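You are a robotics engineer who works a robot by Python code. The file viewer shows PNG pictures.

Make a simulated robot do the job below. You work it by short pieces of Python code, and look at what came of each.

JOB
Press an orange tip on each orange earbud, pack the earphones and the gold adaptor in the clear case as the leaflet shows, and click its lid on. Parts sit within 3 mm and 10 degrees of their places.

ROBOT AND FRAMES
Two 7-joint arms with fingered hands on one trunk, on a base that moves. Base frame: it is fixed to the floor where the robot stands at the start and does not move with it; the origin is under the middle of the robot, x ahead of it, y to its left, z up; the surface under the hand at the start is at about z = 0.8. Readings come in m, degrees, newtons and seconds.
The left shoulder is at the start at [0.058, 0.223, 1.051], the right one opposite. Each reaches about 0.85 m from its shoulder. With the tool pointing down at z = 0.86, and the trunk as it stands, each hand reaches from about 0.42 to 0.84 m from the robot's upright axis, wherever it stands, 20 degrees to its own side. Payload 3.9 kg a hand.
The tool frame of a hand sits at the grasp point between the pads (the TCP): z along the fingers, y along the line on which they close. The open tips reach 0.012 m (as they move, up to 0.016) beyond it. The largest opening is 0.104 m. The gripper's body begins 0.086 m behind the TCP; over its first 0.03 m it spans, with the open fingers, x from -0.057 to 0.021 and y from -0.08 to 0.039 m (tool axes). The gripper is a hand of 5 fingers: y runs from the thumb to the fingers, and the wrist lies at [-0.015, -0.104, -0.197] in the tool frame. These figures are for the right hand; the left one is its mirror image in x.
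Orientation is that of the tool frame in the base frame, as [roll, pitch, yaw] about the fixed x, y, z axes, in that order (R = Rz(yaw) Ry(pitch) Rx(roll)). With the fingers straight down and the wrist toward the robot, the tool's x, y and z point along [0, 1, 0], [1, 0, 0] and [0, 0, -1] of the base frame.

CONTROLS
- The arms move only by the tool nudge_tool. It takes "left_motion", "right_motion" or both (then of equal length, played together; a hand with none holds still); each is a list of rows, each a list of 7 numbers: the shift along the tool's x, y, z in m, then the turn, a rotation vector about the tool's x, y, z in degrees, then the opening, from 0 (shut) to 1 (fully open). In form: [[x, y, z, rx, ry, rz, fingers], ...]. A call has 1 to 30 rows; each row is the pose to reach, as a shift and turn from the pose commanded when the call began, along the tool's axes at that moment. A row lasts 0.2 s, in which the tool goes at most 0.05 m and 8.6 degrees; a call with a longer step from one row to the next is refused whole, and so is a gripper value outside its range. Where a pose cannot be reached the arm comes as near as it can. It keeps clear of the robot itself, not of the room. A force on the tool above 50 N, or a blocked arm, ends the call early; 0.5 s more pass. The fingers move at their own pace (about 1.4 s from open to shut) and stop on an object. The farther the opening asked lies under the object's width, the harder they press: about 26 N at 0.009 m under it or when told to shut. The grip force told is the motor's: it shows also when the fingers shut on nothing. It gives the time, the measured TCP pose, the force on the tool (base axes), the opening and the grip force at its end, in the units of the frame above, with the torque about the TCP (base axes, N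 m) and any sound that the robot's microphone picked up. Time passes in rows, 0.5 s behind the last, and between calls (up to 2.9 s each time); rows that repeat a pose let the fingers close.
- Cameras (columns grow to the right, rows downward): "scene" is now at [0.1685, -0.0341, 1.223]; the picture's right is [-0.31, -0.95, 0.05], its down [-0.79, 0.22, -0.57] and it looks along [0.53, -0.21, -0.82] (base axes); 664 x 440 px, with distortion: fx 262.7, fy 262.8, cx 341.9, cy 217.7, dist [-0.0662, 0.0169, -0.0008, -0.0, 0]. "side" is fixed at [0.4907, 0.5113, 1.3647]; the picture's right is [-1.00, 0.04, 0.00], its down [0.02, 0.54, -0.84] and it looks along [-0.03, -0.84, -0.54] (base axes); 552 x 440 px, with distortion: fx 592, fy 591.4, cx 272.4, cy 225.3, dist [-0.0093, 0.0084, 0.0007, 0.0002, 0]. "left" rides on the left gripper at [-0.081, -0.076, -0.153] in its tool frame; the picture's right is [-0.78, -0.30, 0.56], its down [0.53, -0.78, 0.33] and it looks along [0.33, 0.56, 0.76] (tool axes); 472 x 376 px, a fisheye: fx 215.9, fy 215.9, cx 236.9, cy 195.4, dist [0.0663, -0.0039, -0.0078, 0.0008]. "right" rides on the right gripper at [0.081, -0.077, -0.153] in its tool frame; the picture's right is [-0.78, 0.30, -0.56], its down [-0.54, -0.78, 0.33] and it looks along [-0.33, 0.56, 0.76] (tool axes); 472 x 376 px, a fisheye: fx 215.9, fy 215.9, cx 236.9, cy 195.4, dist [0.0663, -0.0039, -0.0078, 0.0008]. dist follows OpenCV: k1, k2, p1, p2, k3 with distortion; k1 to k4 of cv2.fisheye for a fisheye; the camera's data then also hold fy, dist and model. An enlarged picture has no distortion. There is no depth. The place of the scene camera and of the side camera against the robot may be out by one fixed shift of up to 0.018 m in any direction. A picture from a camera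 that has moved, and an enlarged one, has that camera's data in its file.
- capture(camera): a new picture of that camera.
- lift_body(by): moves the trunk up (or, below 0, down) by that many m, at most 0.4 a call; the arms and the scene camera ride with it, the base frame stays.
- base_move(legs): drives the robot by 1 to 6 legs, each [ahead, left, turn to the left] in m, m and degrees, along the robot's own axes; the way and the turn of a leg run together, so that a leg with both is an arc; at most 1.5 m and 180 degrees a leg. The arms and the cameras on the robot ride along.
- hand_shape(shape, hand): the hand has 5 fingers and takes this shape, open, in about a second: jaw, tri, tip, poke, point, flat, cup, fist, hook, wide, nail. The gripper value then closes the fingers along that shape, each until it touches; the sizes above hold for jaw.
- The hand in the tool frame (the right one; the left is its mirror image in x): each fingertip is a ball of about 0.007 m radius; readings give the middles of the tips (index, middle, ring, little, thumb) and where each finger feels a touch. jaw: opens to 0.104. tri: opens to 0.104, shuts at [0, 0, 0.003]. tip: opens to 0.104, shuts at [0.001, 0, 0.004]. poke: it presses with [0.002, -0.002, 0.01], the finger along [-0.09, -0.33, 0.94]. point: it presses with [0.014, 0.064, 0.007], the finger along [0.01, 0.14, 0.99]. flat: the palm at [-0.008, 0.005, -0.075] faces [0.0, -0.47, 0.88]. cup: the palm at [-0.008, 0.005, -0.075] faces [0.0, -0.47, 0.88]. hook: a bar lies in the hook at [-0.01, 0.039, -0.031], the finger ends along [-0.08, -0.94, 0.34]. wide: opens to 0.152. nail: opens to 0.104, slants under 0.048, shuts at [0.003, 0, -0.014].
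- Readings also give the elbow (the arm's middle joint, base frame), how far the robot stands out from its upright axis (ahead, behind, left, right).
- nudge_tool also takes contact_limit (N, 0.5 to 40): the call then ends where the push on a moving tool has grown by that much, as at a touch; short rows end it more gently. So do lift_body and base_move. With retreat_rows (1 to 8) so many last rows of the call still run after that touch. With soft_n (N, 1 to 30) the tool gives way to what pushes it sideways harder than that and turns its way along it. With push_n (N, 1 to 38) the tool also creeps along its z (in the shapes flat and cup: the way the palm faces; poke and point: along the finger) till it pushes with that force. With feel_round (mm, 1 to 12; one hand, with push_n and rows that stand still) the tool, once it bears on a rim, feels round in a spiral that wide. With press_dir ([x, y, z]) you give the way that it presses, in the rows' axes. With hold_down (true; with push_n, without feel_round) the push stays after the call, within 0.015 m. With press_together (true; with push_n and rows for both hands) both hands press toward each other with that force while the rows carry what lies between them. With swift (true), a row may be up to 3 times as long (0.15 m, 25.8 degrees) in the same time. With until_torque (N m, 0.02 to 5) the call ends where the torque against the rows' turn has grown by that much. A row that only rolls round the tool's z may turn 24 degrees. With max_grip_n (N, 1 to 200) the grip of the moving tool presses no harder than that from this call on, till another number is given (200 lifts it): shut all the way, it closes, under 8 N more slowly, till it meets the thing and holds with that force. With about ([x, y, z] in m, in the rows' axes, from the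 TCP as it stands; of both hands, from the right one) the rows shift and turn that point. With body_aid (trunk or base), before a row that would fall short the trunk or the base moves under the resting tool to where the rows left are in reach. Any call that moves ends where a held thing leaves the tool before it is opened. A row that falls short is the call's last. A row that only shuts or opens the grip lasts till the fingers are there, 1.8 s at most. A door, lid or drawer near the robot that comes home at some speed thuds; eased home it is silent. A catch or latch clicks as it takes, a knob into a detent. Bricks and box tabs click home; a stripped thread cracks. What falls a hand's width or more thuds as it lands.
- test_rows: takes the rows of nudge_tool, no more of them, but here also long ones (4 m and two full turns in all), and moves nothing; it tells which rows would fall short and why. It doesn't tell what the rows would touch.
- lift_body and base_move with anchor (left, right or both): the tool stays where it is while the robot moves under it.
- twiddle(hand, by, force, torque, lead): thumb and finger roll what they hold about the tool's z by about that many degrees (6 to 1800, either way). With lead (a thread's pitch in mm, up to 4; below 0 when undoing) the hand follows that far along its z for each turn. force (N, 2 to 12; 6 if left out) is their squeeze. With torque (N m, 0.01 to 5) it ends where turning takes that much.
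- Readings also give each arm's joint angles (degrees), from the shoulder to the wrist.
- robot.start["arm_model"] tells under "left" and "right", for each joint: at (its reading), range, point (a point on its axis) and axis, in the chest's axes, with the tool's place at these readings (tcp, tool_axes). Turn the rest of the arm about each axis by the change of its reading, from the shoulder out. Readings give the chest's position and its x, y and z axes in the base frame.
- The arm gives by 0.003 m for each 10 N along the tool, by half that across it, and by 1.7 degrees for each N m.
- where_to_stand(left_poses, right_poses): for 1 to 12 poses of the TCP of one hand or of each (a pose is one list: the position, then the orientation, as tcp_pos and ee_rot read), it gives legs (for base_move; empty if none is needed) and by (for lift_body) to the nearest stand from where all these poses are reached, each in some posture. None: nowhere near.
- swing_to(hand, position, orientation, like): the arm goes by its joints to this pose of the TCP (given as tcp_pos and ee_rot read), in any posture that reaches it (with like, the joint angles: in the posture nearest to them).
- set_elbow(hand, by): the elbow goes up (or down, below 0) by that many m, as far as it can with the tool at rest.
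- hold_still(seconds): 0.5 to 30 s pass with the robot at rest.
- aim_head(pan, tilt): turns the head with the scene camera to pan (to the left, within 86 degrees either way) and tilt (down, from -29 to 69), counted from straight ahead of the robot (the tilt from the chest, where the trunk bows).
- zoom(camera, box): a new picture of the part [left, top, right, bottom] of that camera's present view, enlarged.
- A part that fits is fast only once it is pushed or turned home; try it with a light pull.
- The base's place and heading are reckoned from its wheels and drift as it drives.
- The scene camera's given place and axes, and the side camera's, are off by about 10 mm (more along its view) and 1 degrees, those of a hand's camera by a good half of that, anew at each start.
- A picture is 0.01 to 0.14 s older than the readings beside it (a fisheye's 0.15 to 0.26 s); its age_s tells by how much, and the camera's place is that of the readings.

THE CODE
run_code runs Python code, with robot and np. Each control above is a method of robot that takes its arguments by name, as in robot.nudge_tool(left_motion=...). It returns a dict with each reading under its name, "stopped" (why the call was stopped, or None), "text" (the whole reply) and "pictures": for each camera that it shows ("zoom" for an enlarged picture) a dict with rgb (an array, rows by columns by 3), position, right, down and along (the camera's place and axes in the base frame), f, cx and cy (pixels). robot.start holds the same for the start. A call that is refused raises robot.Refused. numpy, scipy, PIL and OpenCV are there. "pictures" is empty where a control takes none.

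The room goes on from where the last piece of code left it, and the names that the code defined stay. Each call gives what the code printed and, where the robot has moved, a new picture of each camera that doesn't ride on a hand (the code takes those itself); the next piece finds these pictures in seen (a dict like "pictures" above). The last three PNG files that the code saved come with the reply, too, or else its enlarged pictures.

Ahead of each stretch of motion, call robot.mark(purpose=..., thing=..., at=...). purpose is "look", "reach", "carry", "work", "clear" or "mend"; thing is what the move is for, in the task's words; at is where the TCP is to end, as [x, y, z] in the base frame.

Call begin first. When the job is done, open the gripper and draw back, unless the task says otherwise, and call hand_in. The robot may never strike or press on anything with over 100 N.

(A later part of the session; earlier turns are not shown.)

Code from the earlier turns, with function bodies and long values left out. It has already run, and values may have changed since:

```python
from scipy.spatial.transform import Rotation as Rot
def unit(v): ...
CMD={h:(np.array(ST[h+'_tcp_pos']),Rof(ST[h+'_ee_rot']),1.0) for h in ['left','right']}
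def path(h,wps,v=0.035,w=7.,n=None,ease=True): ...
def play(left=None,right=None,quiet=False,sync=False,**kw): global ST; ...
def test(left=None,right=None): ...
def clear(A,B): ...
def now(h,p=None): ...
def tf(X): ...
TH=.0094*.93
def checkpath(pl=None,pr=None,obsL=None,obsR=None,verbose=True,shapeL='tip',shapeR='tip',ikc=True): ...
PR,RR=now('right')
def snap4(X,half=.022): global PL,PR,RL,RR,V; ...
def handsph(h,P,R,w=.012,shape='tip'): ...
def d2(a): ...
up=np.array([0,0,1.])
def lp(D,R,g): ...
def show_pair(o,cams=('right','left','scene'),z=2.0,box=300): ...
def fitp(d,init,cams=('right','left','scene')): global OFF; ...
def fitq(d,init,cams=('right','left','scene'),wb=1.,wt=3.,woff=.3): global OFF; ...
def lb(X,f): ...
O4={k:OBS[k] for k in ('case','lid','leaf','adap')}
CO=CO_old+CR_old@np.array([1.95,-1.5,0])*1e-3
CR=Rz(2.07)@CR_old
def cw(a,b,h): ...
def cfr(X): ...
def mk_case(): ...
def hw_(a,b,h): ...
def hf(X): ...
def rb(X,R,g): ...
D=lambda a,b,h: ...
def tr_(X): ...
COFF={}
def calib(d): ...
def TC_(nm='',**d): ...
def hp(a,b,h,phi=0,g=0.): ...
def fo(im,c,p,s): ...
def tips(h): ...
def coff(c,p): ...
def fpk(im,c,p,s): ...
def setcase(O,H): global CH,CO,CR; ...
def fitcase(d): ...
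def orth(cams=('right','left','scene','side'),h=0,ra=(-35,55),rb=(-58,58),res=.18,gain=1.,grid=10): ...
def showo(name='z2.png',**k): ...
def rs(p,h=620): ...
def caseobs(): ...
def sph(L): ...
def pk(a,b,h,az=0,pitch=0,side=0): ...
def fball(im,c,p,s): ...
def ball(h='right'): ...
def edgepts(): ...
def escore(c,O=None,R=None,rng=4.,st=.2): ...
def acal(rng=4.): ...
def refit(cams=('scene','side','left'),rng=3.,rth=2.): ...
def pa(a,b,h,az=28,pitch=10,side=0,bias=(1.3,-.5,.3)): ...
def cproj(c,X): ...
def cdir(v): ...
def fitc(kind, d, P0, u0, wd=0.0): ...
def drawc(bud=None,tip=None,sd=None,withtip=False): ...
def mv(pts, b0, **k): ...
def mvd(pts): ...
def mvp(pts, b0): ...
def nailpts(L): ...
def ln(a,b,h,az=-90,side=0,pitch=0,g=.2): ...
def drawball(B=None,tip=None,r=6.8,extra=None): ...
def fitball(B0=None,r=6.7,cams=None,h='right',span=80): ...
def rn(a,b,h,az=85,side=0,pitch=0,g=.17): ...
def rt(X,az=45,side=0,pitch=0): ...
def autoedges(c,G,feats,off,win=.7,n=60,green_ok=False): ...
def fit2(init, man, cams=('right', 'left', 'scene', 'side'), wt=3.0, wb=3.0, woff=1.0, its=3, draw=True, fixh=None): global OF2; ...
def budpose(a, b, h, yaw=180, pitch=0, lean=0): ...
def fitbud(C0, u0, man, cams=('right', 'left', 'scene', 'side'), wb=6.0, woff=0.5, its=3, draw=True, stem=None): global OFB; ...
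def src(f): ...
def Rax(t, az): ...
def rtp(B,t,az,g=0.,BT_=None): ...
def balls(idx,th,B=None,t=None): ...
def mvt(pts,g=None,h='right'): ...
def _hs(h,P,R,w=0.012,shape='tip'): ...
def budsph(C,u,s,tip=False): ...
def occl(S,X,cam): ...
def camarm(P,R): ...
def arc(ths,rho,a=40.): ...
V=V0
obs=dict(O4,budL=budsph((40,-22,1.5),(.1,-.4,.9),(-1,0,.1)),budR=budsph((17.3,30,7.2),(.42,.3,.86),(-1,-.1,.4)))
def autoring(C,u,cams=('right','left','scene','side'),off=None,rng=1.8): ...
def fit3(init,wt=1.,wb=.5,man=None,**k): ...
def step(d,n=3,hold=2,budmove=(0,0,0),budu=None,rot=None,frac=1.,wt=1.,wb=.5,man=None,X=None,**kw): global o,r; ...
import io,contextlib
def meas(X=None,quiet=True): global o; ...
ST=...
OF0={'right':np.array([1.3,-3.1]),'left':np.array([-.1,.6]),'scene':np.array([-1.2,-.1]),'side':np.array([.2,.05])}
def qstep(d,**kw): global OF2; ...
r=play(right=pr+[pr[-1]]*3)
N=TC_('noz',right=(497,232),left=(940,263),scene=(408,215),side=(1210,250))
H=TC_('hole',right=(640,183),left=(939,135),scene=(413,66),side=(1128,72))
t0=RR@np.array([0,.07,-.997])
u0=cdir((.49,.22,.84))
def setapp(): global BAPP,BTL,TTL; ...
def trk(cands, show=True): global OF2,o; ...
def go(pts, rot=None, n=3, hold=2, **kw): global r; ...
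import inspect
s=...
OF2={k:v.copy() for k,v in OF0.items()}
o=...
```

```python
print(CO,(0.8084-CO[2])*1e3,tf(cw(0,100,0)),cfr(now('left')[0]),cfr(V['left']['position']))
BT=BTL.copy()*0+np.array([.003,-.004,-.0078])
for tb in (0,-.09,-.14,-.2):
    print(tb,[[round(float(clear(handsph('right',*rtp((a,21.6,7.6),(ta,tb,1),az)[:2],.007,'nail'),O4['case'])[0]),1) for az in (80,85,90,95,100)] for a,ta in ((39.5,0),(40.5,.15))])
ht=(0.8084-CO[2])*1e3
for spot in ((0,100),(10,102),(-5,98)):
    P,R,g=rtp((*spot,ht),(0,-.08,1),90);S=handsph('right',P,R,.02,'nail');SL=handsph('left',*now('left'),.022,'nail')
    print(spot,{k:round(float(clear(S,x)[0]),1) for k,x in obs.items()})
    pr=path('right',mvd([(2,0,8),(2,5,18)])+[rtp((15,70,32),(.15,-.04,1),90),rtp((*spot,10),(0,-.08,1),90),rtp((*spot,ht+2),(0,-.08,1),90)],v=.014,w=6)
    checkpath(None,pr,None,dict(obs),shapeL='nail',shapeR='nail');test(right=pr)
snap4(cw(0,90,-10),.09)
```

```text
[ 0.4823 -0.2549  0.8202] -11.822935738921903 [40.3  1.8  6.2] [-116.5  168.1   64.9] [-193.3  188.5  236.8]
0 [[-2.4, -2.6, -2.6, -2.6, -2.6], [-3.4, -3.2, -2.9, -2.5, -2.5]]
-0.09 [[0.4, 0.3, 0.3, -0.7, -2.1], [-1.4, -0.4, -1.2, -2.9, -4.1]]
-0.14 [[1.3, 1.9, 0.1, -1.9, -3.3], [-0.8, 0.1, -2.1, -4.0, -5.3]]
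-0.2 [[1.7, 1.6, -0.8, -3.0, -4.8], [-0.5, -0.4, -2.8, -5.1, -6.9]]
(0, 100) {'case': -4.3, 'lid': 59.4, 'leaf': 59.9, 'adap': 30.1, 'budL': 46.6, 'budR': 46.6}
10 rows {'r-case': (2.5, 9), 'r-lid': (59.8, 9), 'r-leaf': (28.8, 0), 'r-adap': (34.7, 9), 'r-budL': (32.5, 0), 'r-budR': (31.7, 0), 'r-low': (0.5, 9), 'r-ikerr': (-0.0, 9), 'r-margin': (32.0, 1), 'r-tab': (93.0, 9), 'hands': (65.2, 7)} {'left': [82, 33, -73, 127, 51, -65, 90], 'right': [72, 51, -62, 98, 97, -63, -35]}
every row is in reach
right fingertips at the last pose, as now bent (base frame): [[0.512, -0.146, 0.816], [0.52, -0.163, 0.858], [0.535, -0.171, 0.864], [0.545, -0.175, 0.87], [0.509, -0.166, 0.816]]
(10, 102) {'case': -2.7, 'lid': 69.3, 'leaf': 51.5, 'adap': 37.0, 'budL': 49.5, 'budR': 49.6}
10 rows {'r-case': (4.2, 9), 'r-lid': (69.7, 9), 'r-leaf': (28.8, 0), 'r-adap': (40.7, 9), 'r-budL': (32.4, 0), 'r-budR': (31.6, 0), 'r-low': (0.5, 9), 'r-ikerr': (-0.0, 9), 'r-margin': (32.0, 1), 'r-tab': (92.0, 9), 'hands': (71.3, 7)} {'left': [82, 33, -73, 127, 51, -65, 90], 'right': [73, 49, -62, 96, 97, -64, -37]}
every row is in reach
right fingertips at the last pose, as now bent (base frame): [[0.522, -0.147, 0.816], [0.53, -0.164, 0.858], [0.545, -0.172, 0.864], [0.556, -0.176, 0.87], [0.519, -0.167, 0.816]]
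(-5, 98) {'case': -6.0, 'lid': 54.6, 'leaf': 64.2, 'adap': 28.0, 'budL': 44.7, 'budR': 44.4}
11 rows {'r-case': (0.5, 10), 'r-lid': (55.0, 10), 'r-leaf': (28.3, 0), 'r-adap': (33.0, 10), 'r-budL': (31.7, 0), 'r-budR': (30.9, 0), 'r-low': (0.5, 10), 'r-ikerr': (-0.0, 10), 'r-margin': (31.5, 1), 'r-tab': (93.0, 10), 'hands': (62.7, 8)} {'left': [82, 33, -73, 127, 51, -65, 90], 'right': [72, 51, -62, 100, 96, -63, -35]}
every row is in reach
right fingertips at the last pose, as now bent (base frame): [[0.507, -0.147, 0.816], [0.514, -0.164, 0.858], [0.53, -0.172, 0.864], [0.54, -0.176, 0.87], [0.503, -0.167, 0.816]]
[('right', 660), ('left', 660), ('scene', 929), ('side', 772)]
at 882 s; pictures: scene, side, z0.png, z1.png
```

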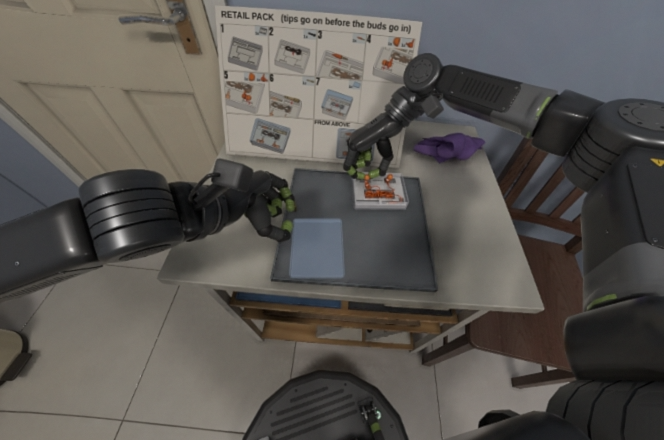

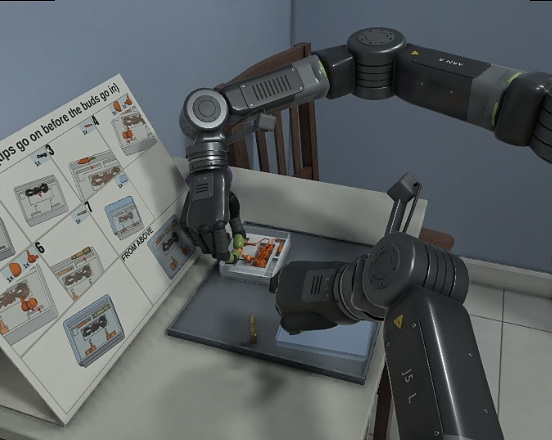

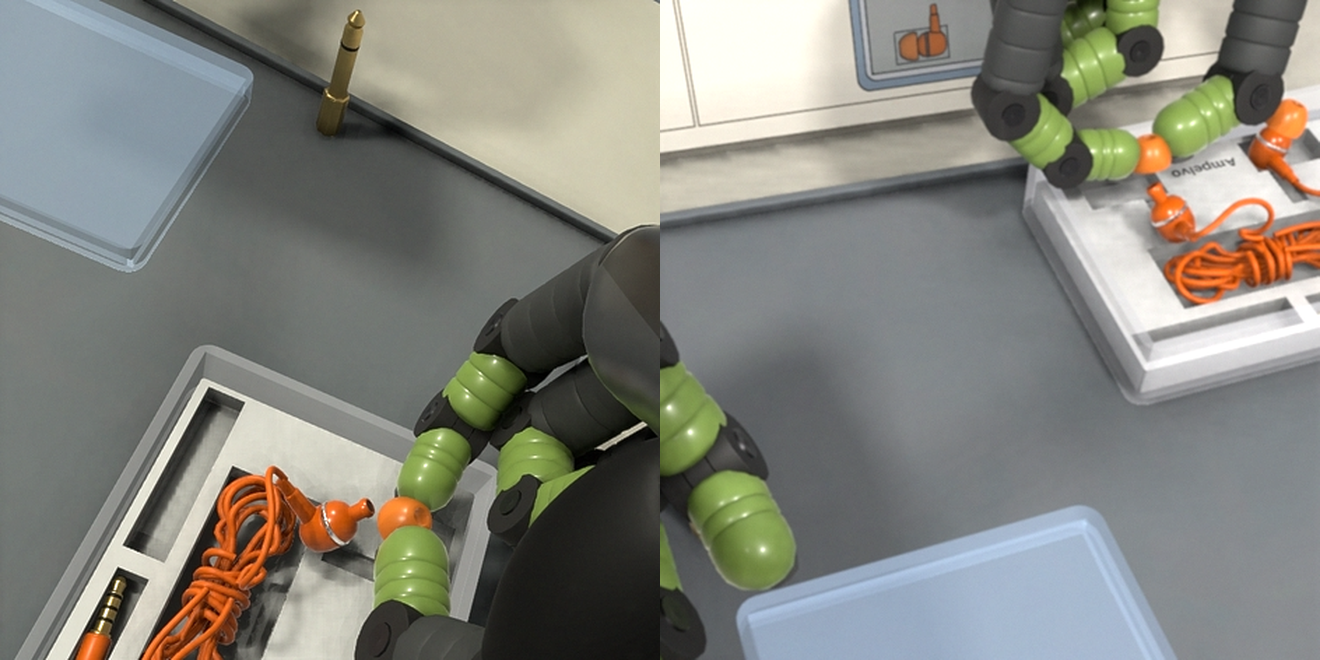

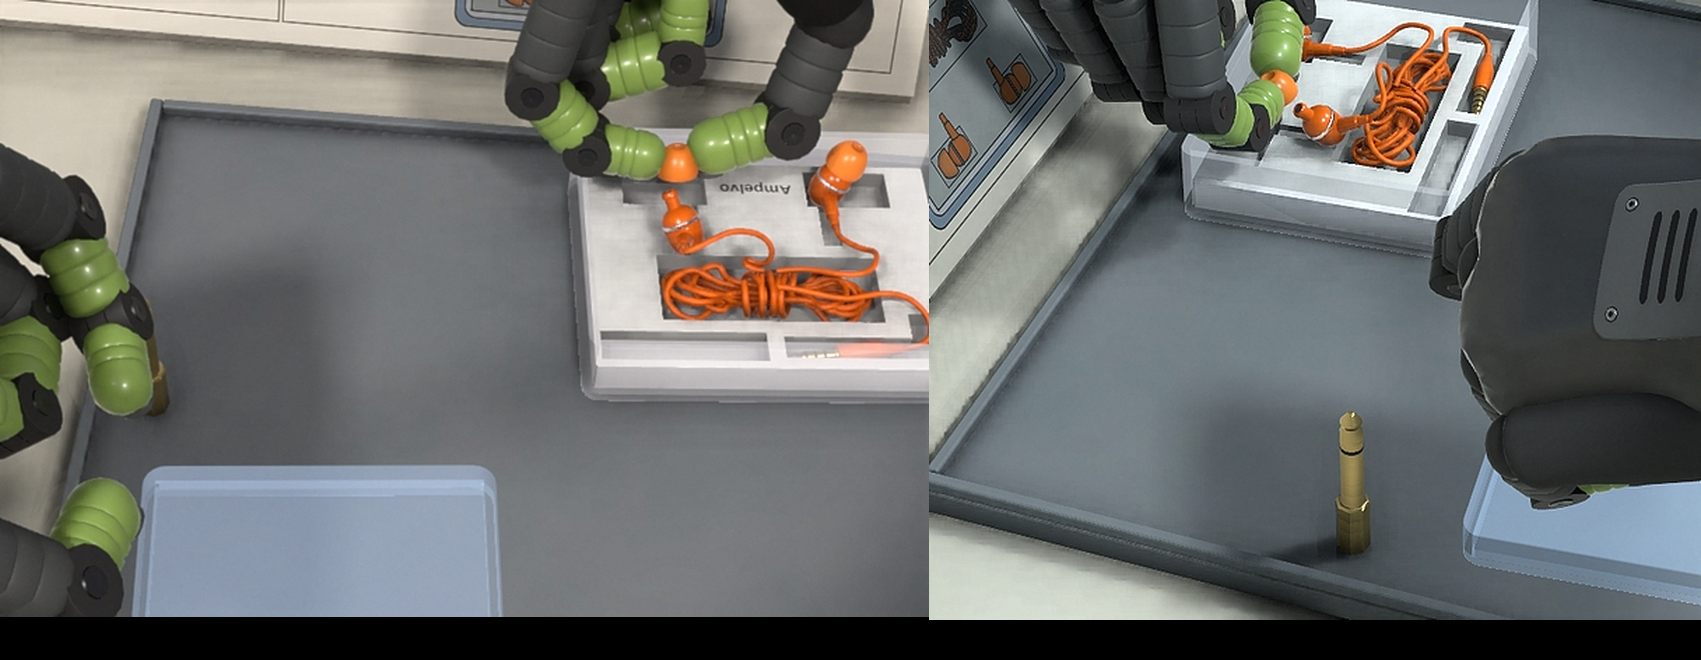

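```python
SP=(14,108);tp=(-.03,-.05,1)
pr=path('right',mvd([(3,0,6),(3,4,16)])+[rtp((20,72,32),(.12,-.03,1),90),rtp((*SP,12),tp,90),rtp((*SP,ht+3),tp,90)],v=.014,w=6)
checkpath(None,pr,None,dict(obs),shapeL='nail',shapeR='nail')
robot.mark(purpose='mend',thing='second orange tip, stood on the tray while the right earbud goes in its pocket',at=rtp((*SP,ht),tp,90)[0].round(4).tolist())
r=play(right=pr)
pr=path('right',[rtp((*SP,ht-2),tp,90)],n=5,ease=False)
r=play(right=pr,contact_limit=1.8)
snap4(cw(*SP,ht+5),.025)
```

```text
11 rows {'r-case': (11.0, 10), 'r-lid': (72.9, 10), 'r-leaf': (27.4, 0), 'r-adap': (39.2, 10), 'r-budL': (32.7, 0), 'r-budR': (31.8, 0), 'r-low': (1.8, 10), 'r-ikerr': (-0.0, 10), 'r-margin': (32.0, 1), 'r-tab': (100.0, 10), 'hands': (67.2, 8)} {'left': [82, 33, -73, 127, 51, -65, 90], 'right': [75, 48, -65, 96, 95, -63, -35]}
right [ 0.531  -0.1507  0.8027] [177.1   1.6 163.8] dev mm [ 0.9  1.1 -1.2] deg 0.1 F [-0.1, -0.6, -0.4] w 0.0055 g 4.7
    q [ 105   50 -106   96  116  -43  -41] idx [0.0046, 0.0084, -0.0139] th [0.0018, -0.0119, -0.0155]
  > right_touch: [[0.0027, 0.0042, -0.0116], -, -, -, [0.0027, -0.0073, -0.0128]]
  > right joints allow a turn about the tool's z of: [20.0, -150.0]
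right [ 0.5303 -0.1505  0.8006] [177.1   1.7 163.9] dev mm [0. 0. 0.] deg 0.0 F [0.3, 0.5, 1.2] w 0.0056 g 4.8
    q [ 106   49 -107   96  117  -42  -42] idx [0.0046, 0.0084, -0.0139] th [0.0018, -0.0119, -0.0155]
  > right_touch: [[0.0043, 0.0048, -0.0118], -, -, -, [0.003, -0.007, -0.0118]]
  > right joints allow a turn about the tool's z of: [20.0, -150.0]
  > stopped in row 4 (right hand): the force on the tool changed by as much as was asked; the commanded pose now lies on the row's line, as far along as the tool got
STOPPED stopped in row 4 (right hand): the force on the tool changed by as much as was asked; the commanded pose now lies on the row's line, as far along as the tool got
[('right', 660), ('left', 660), ('scene', 929), ('side', 772)]
at 886 s; pictures: scene, side, z0.png, z1.png
```

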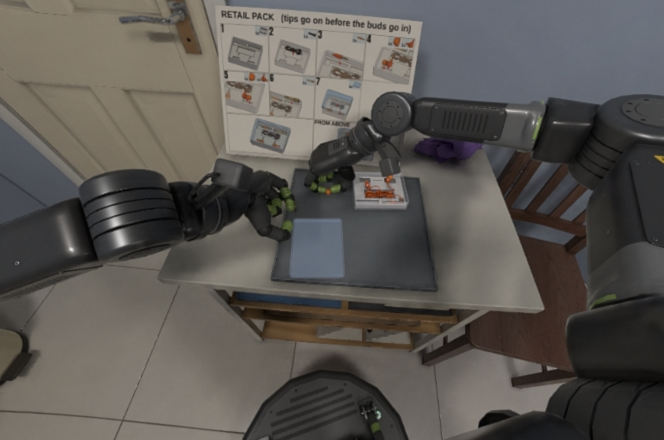

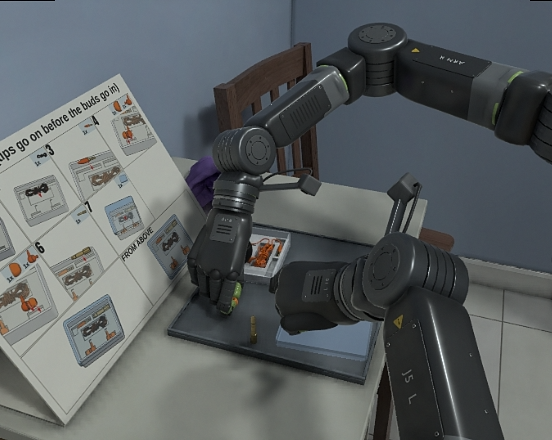

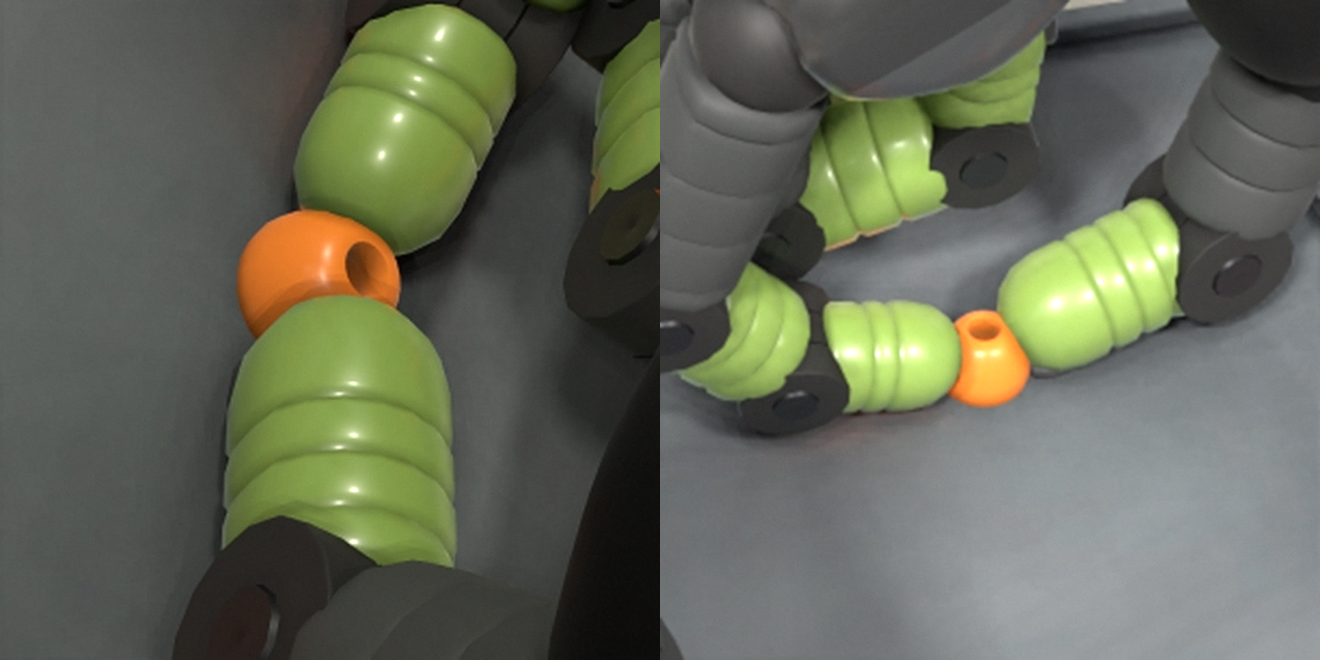

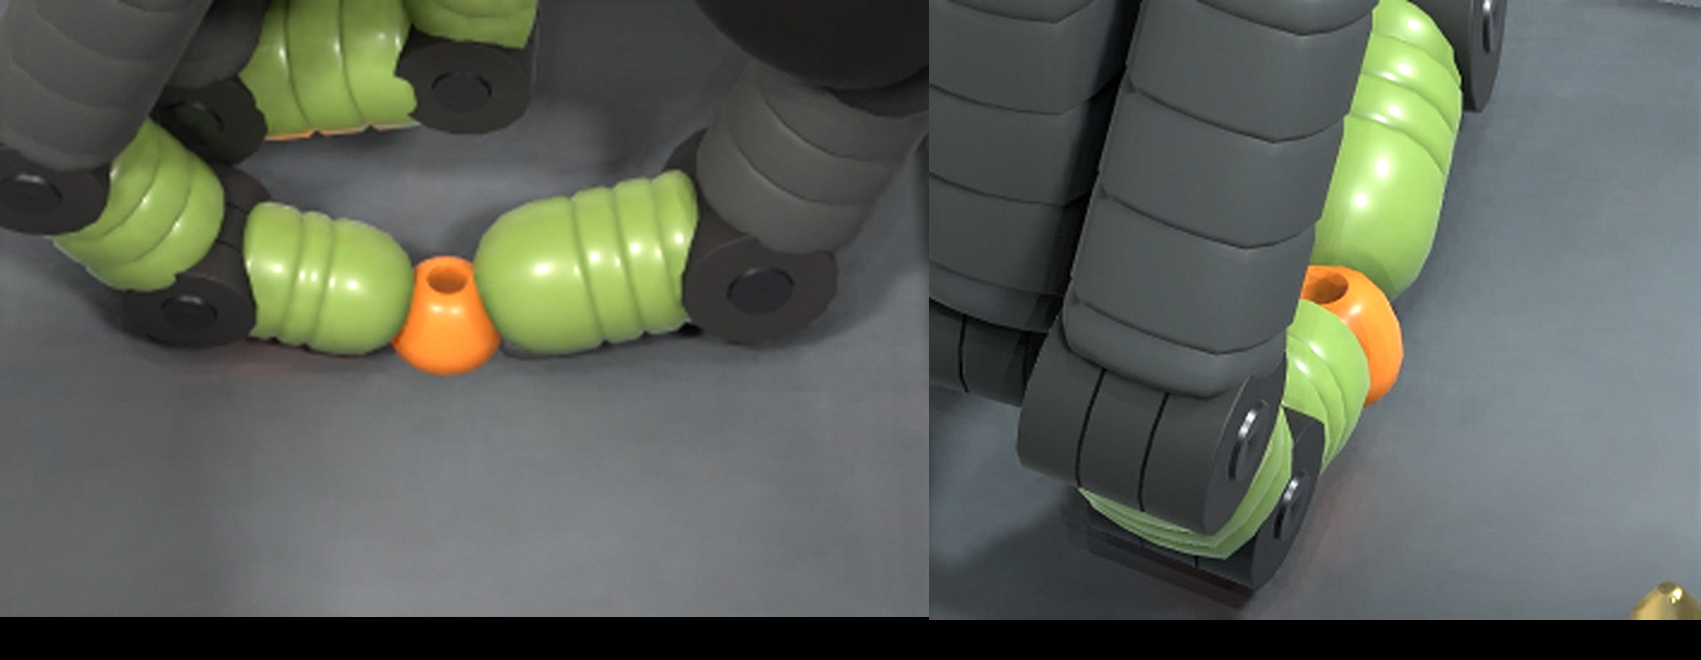

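```python
P1,R1,_=CMD['right'];TIPSPOT=(P1.copy(),R1.copy(),now('right'))
MB=np.array([.002,-.0018,-.0138])
def rmp(M,t,az,g): return rtp(M,t,az,g,BT_=MB)
tN=np.array([.38,.04,.92])
Mt=np.array([19.2,27.6,6.7])+11*np.array([.5,.22,.835])
pl=[(P1,R1,.1),(P1,R1,.15),(P1+up*.001,R1,.15)]+[(P1+up*z,R1,.15) for z in (.005,.013)]
CM=CMD['right'];CMD['right']=pl[-1]
pr=pl+path('right',[rmp((17,100,30),(0,-.03,1),90,.15),rmp((24,65,40),(.22,0,1),90,.14),rmp(Mt+tN*12,tN,90,.13)],v=.014,w=6)
CMD['right']=CM
checkpath(None,pr,None,dict(obs),shapeL='nail',shapeR='nail')
robot.mark(purpose='reach',thing='right earbud, by its nozzle',at=rmp(Mt,tN,90,0)[0].round(4).tolist())
r=play(right=pr+[pr[-1]]*2)
snap4(cw(10,5,0),.05);refit();snap4(cw(24,30,18),.026)
```

```text
14 rows {'r-case': (6.2, 1), 'r-lid': (72.0, 0), 'r-leaf': (25.9, 13), 'r-adap': (36.1, 1), 'r-budL': (24.1, 13), 'r-budR': (23.2, 13), 'r-low': (-1.8, 1), 'r-ikerr': (-0.0, 13), 'r-margin': (29.3, 13), 'r-tab': (111.0, 4), 'hands': (68.5, 4)} {'left': [82, 33, -73, 126, 52, -65, 90], 'right': [87, 48, -74, 72, 120, -86, -44]}
right [ 0.5166 -0.2317  0.8343] [-177.7  -22.3  163.9] dev mm [ 0.7 -0.1  0.7] deg 0.1 F [0.3, -1.1, -0.1] w 0.0151 g 0.1
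    q [ 103   48 -101   73  135  -76  -50] idx [0.0026, 0.0145, -0.0143] th [0.0017, -0.0152, -0.0152]
  > left_mean force: [0.26, -0.05, 0.05]
  > right_mean force: [-0.13, -0.24, -0.33]
  > right joints allow a turn about the tool's z of: [200.0, -50.0]
[('right', 660), ('left', 660), ('scene', 929), ('side', 772)]
case moved [-0.07 -0.26  0.17] score 257 CH -16.0
offsets right [ 2.2 -3. ] (51) | left [0.  0.8] (73) | scene [-1.4  0. ] (93) | side [0.  0.2] (81)
[('right', 660), ('left', 660), ('scene', 929), ('side', 772)]
at 890 s; pictures: scene, side, z0.png, z1.png
```

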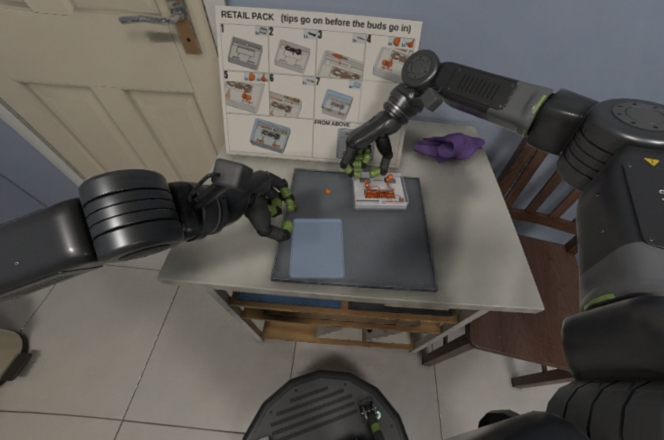

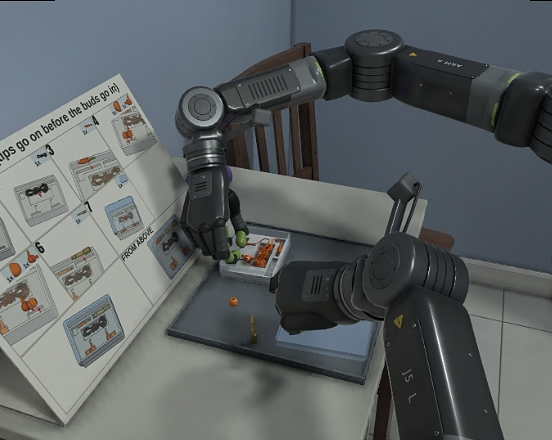

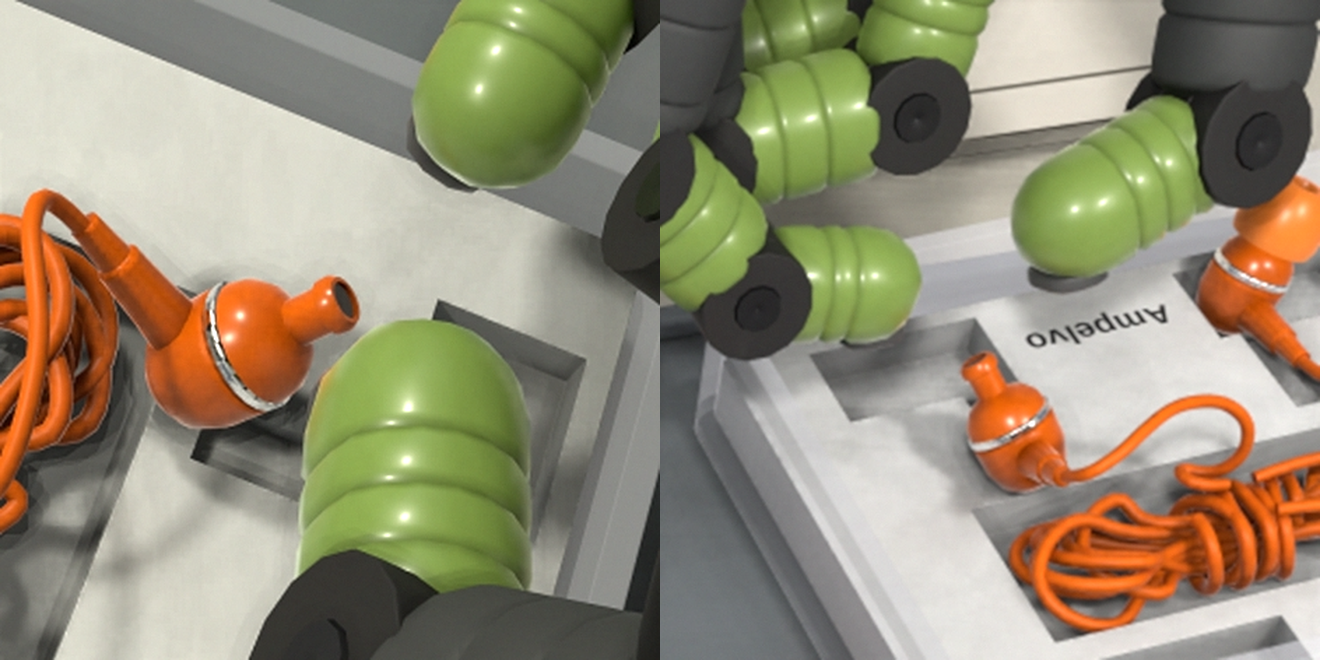

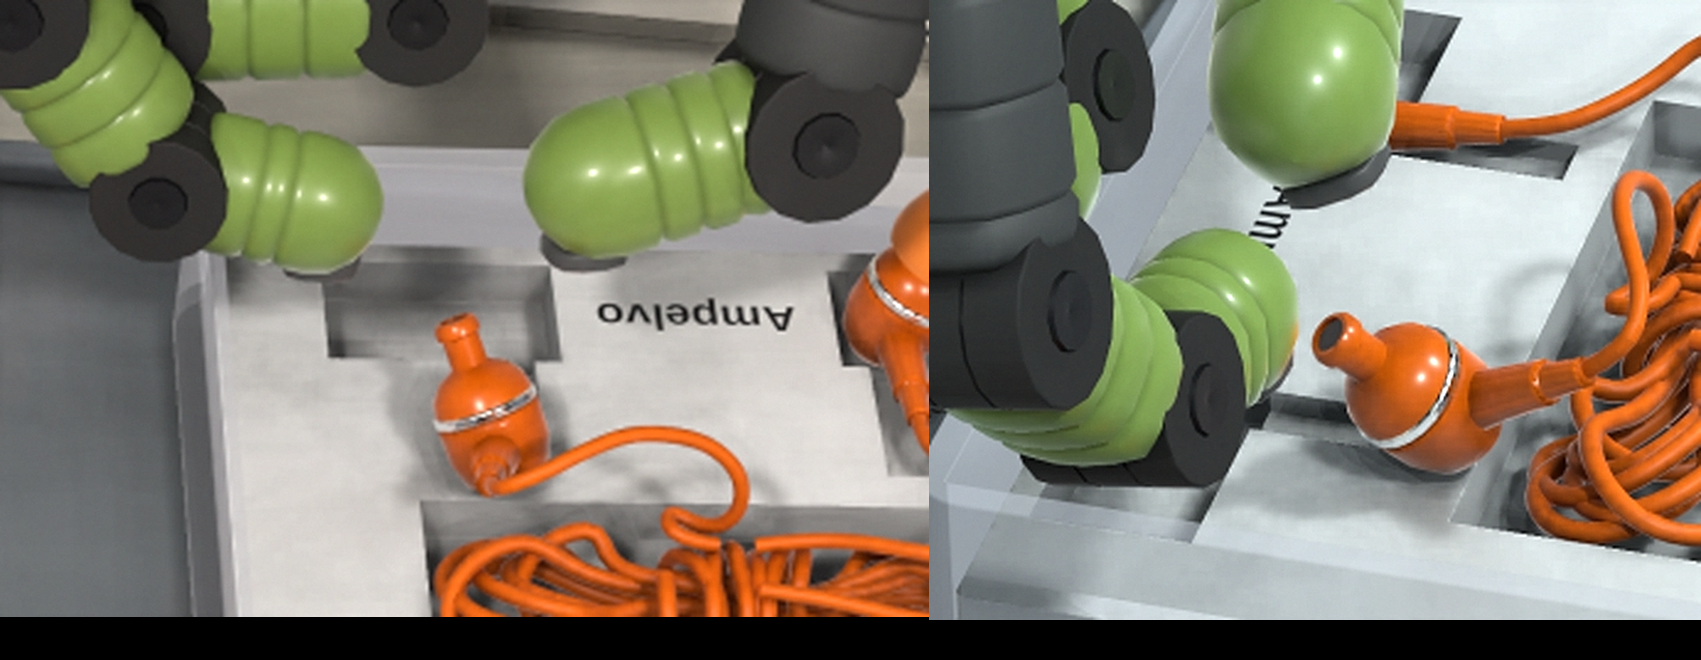

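```python
N=TC_('noz',right=(344,298),left=(978,358),scene=(455,317),side=(1329,334))
C=TC_('body',right=(229,353),left=(1017,437),scene=(492,424),side=(1424,398))
u=unit(N-C);print((u@CR).round(3),np.linalg.norm(N-C))
Fi,Ft=balls(dict(right=(502,101),left=(863,284),scene=(316,204),side=(1222,308)),dict(right=(414,428),left=(1072,219),scene=(597,184),side=(1303,93)),N-u*.0014,u)
E=TC_('stem end',right=(88,222),left=(1058,478),scene=(487,484),side=(1584,372))
print(((E-(C-u*.002))@CR*1e3).round(1))
for t,az in (((.38,.04,.92),90),((.45,.1,.88),90),((.45,.1,.88),97),((.42,.14,.9),95)):
    P,R,g=rmp(cfr(N-u*.0014),t,az,0);S=handsph('right',P,R,.004,'nail')
    print(t,az,{k:round(float(clear(S,x)[0]),1) for k,x in obs.items() if k in('case','leaf','budL')},'u in tool',(u@R).round(2))
```

```text
noz [23.6 29.8 16. ] [ 0.4 -0.   0.2  0.2 -0.1  0.4 -0.  -0.3]
body [16.8 25.3  7.1] [ 0.3 -0.1  0.3  0.1 -0.1  0.3 -0.1 -0.1]
[0.564 0.373 0.737] 0.012058866792983078
idx [28.6 45.4 28. ] [-0.3 -0.3  0.8  0.2 -0.2 -0.2 -0.7  0.2]
th [29.9 16.2 30. ] [ 0.1 -0.2  0.6  0.2 -0.2 -0.1 -0.4  0.1]
in tool idx [  2.5  12.3 -13.7] th [  1.9 -16.9 -14.9] span 29.3
tip base from the balls' middle, tool axes [ 0.6 -1.  15.5] hole [-1.5  2.   7.6] line in tool [0.02  0.999 0.042]
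stem end [ 1.9 28.3 14.3] [ 0.2 -0.1  0.6 -0.1 -0.3  0.2 -0.2  0.2]
[-13.8   3.8   8.7]
(0.38, 0.04, 0.92) 90 {'case': -2.6, 'leaf': 25.0, 'budL': 14.1} u in tool [-0.24  0.34 -0.91]
(0.45, 0.1, 0.88) 90 {'case': -4.1, 'leaf': 11.2, 'budL': 15.4} u in tool [-0.17  0.28 -0.95]
(0.45, 0.1, 0.88) 97 {'case': -2.8, 'leaf': 1.0, 'budL': 17.0} u in tool [-0.2   0.26 -0.95]
(0.42, 0.14, 0.9) 95 {'case': -4.2, 'leaf': 11.2, 'budL': 17.1} u in tool [-0.22  0.23 -0.95]
at 890 s; pictures: none, as the robot has not moved
```

```python
MB=((Fi+Ft)/2-PR)@RR;print(MB)
for t in ((.38,-.1,.92),(.38,-.16,.91),(.38,-.22,.9),(.45,-.18,.87)):
  for az in (90,95):
    P,R,g=rmp((23,27,16),t,az,0)
    print(t,az,[{k:round(float(clear(handsph('right',P,R,w,'nail'),x)[0]),1) for k,x in obs.items() if k in('case','leaf','budL')} for w in (.018,.003)])
print('place')
for t in ((0,-.15,1),(0,-.22,1),(0,-.3,1),(-.1,-.22,1),(-.1,-.3,1)):
  for az in (82,88):
    print(t,az,[[round(float(clear(handsph('right',*rmp((40.3,23,hh),t,az,0)[:2],w,'nail'),O4['case'])[0]),1) for w in (.003,.013)] for hh in (12,14,16)])
```

```text
[ 0.0022 -0.0023 -0.0143]
(0.38, -0.1, 0.92) 90 [{'case': 0.7, 'leaf': 25.6, 'budL': 10.3}, {'case': 1.3, 'leaf': 25.6, 'budL': 11.8}]
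(0.38, -0.1, 0.92) 95 [{'case': 1.6, 'leaf': 18.7, 'budL': 11.9}, {'case': 2.1, 'leaf': 18.7, 'budL': 13.3}]
(0.38, -0.16, 0.91) 90 [{'case': 2.1, 'leaf': 25.8, 'budL': 9.2}, {'case': 2.8, 'leaf': 25.8, 'budL': 10.7}]
(0.38, -0.16, 0.91) 95 [{'case': 2.8, 'leaf': 18.8, 'budL': 11.2}, {'case': 3.7, 'leaf': 18.8, 'budL': 12.5}]
(0.38, -0.22, 0.9) 90 [{'case': 3.4, 'leaf': 23.7, 'budL': 8.2}, {'case': 4.4, 'leaf': 23.7, 'budL': 9.6}]
(0.38, -0.22, 0.9) 95 [{'case': 4.1, 'leaf': 19.5, 'budL': 10.3}, {'case': 5.2, 'leaf': 19.5, 'budL': 11.6}]
(0.45, -0.18, 0.87) 90 [{'case': 2.4, 'leaf': 15.2, 'budL': 8.7}, {'case': 3.1, 'leaf': 15.2, 'budL': 10.3}]
(0.45, -0.18, 0.87) 95 [{'case': 3.2, 'leaf': 8.4, 'budL': 10.6}, {'case': 4.1, 'leaf': 8.4, 'budL': 12.1}]
place
(0, -0.15, 1) 82 [[0.4, -0.3], [1.9, 1.7], [2.9, 2.9]]
(0, -0.15, 1) 88 [[-0.1, -0.2], [0.8, 0.6], [1.9, 1.6]]
(0, -0.22, 1) 82 [[1.3, 1.1], [2.2, 2.2], [2.8, 3.2]]
(0, -0.22, 1) 88 [[-0.6, -0.6], [-0.1, -0.3], [0.8, 0.4]]
(0, -0.3, 1) 82 [[1.6, 1.7], [2.3, 2.9], [2.7, 3.1]]
(0, -0.3, 1) 88 [[-0.8, -0.4], [-0.7, -0.6], [-0.2, -0.4]]
(-0.1, -0.22, 1) 82 [[1.6, 1.5], [2.2, 2.6], [2.7, 3.0]]
(-0.1, -0.22, 1) 88 [[-0.6, -0.6], [-0.0, -0.3], [0.9, 0.4]]
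(-0.1, -0.3, 1) 82 [[1.9, 2.2], [2.1, 2.6], [2.5, 2.8]]
(-0.1, -0.3, 1) 88 [[-0.9, -0.8], [-0.8, -0.9], [-0.3, -0.7]]
at 890 s; pictures: none, as the robot has not moved
```

```python
tN=np.array([.38,-.13,.92]);M0=np.array([23.2,27.3,16.2])
dev=CMD['right'][0]-PR
def rmq(M,t,az,g): P,R,_=rmp(M,t,az,g);return (P+dev,R,g)
pr=path('right',[rmq(M0+[3.,1.2,7],(.38,-.08,.92),90,.16),rmq(M0,tN,90,.16)],v=.004,w=4)
r=play(right=pr+[pr[-1]]*2,contact_limit=2.2)
snap4(cw(22,28,14),.024)
```

```text
right [ 0.5083 -0.2311  0.8213] [173.  -22.3 163.9] dev mm [-1.6 -0.1  0.1] deg 0.4 F [-0.1, 0.1, 0.4] w 0.0167 g 0.0
    q [  99   54 -100   77  141  -70  -55] idx [0.0028, 0.0153, -0.014] th [0.0026, -0.0154, -0.0146]
  > left_mean force: [-0.21, 0.24, -0.19]
  > right_mean force: [-0.01, 0.18, -0.11]
  > right joints allow a turn about the tool's z of: [220.0, -60.0]
[('right', 660), ('left', 660), ('scene', 929), ('side', 772)]
at 892 s; pictures: scene, side, z0.png, z1.png
```

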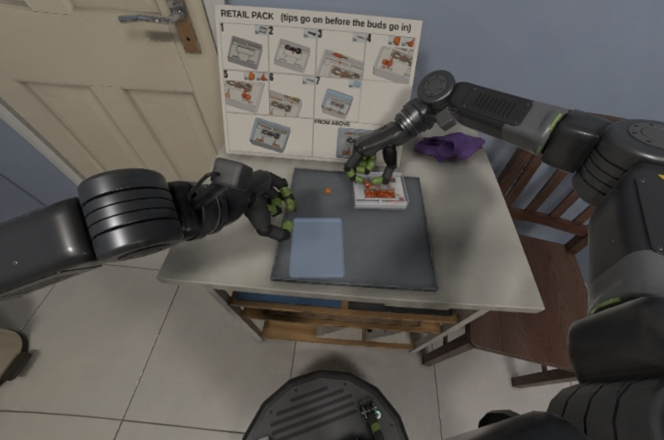

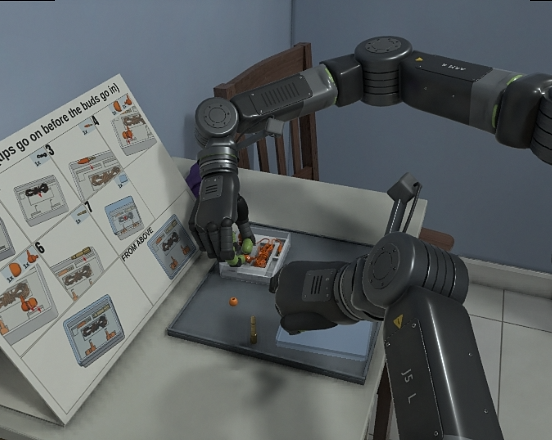

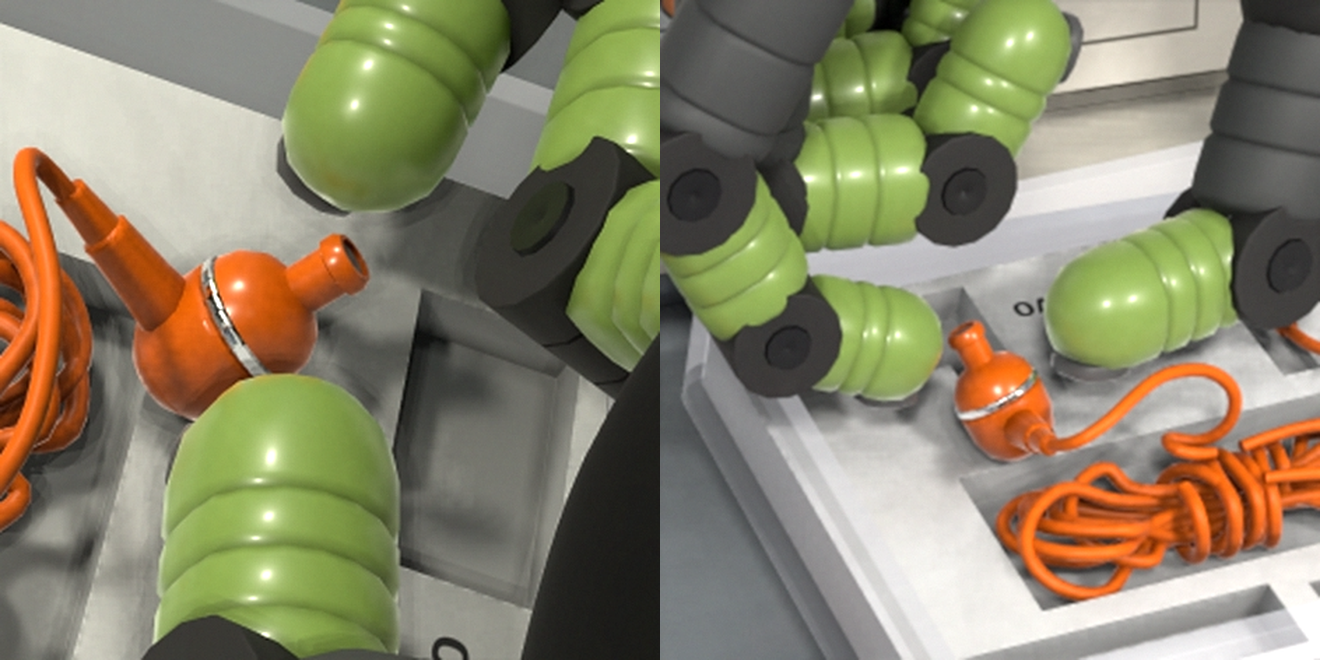

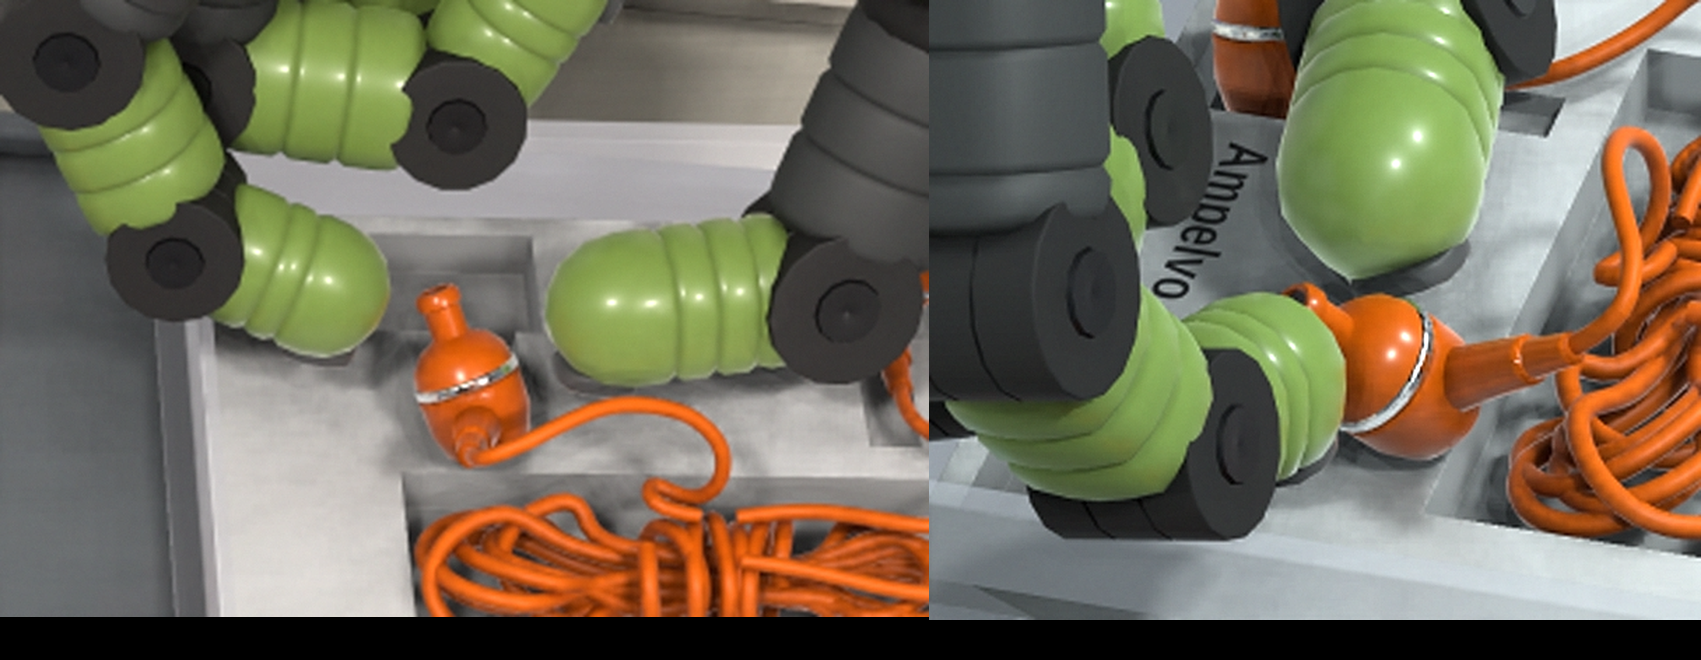

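```python
N=TC_('noz',right=(353,260),left=(965,328),scene=(436,288))
C=TC_('body',right=(226,335),left=(1003,405),scene=(473,393),side=(1403,377))
u=unit(N-C);print((u@CR).round(3),np.linalg.norm(N-C))
Fi,Ft=balls(dict(right=(374,121),left=(884,343),scene=(321,286),side=(1265,370)),dict(right=(280,490),left=(1108,305),scene=(623,312),side=(1381,180)),N-u*.0014,u)
print('middle',cfr((Fi+Ft)/2),'lip',cfr(N-u*.0014))
```

```text
noz [22.7 29.8 16.1] [ 1.9 -0.7  1.   0.5  0.   1. ]
body [16.  25.4  7.4] [ 1.9 -0.6  1.1  0.5 -0.1  1.   0.  -0.1]
[0.564 0.368 0.739] 0.011796632153091034
idx [21.7 41.8 17.7] [ 1.9 -0.9  1.1  0.4  0.3  0.6  0.2  0.7]
th [21.5  9.9 14.9] [ 2.1 -0.4  0.5  1.2  0.   0.4  0.6 -0.5]
in tool idx [  1.5  13.8 -15.2] th [  0.6 -18.2 -16.6] span 32.0
tip base from the balls' middle, tool axes [-0.7  3.2  1.5] hole [-2.8  7.4 -5.9] line in tool [0.028 0.999 0.042]
middle [21.6 25.9 16.3] lip [21.9 29.2 15. ]
at 892 s; pictures: none, as the robot has not moved
```

```python
P0,R0c,g0=CMD['right'];P1=P0+CR@np.array([.7,.6,-1.1])*1e-3
r=play(right=[((P0+P1)/2,R0c,.145),(P1,R0c,.125),(P1,R0c,.10),(P1,R0c,.075),(P1,R0c,.075),(P1,R0c,.075)],max_grip_n=5,contact_limit=3)
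snap4(cw(21,27,13),.02)
```

```text
right [ 0.5101 -0.2303  0.8204] [173.  -22.3 163.9] dev mm [-0.6  0.4  0.3] deg 0.4 F [0.2, -0.1, 0.3] w 0.0072 g 0.0
    q [  99   53 -100   76  141  -70  -55] idx [0.0039, 0.0112, -0.0133] th [0.0017, -0.0113, -0.0155]
  > left_mean force: [0.04, -0.09, -0.01]
  > right_mean force: [0.05, 0.0, 0.03]
  > right joints allow a turn about the tool's z of: [220.0, -60.0]
[('right', 660), ('left', 660), ('scene', 929), ('side', 772)]
at 894 s; pictures: scene, side, z0.png, z1.png
```

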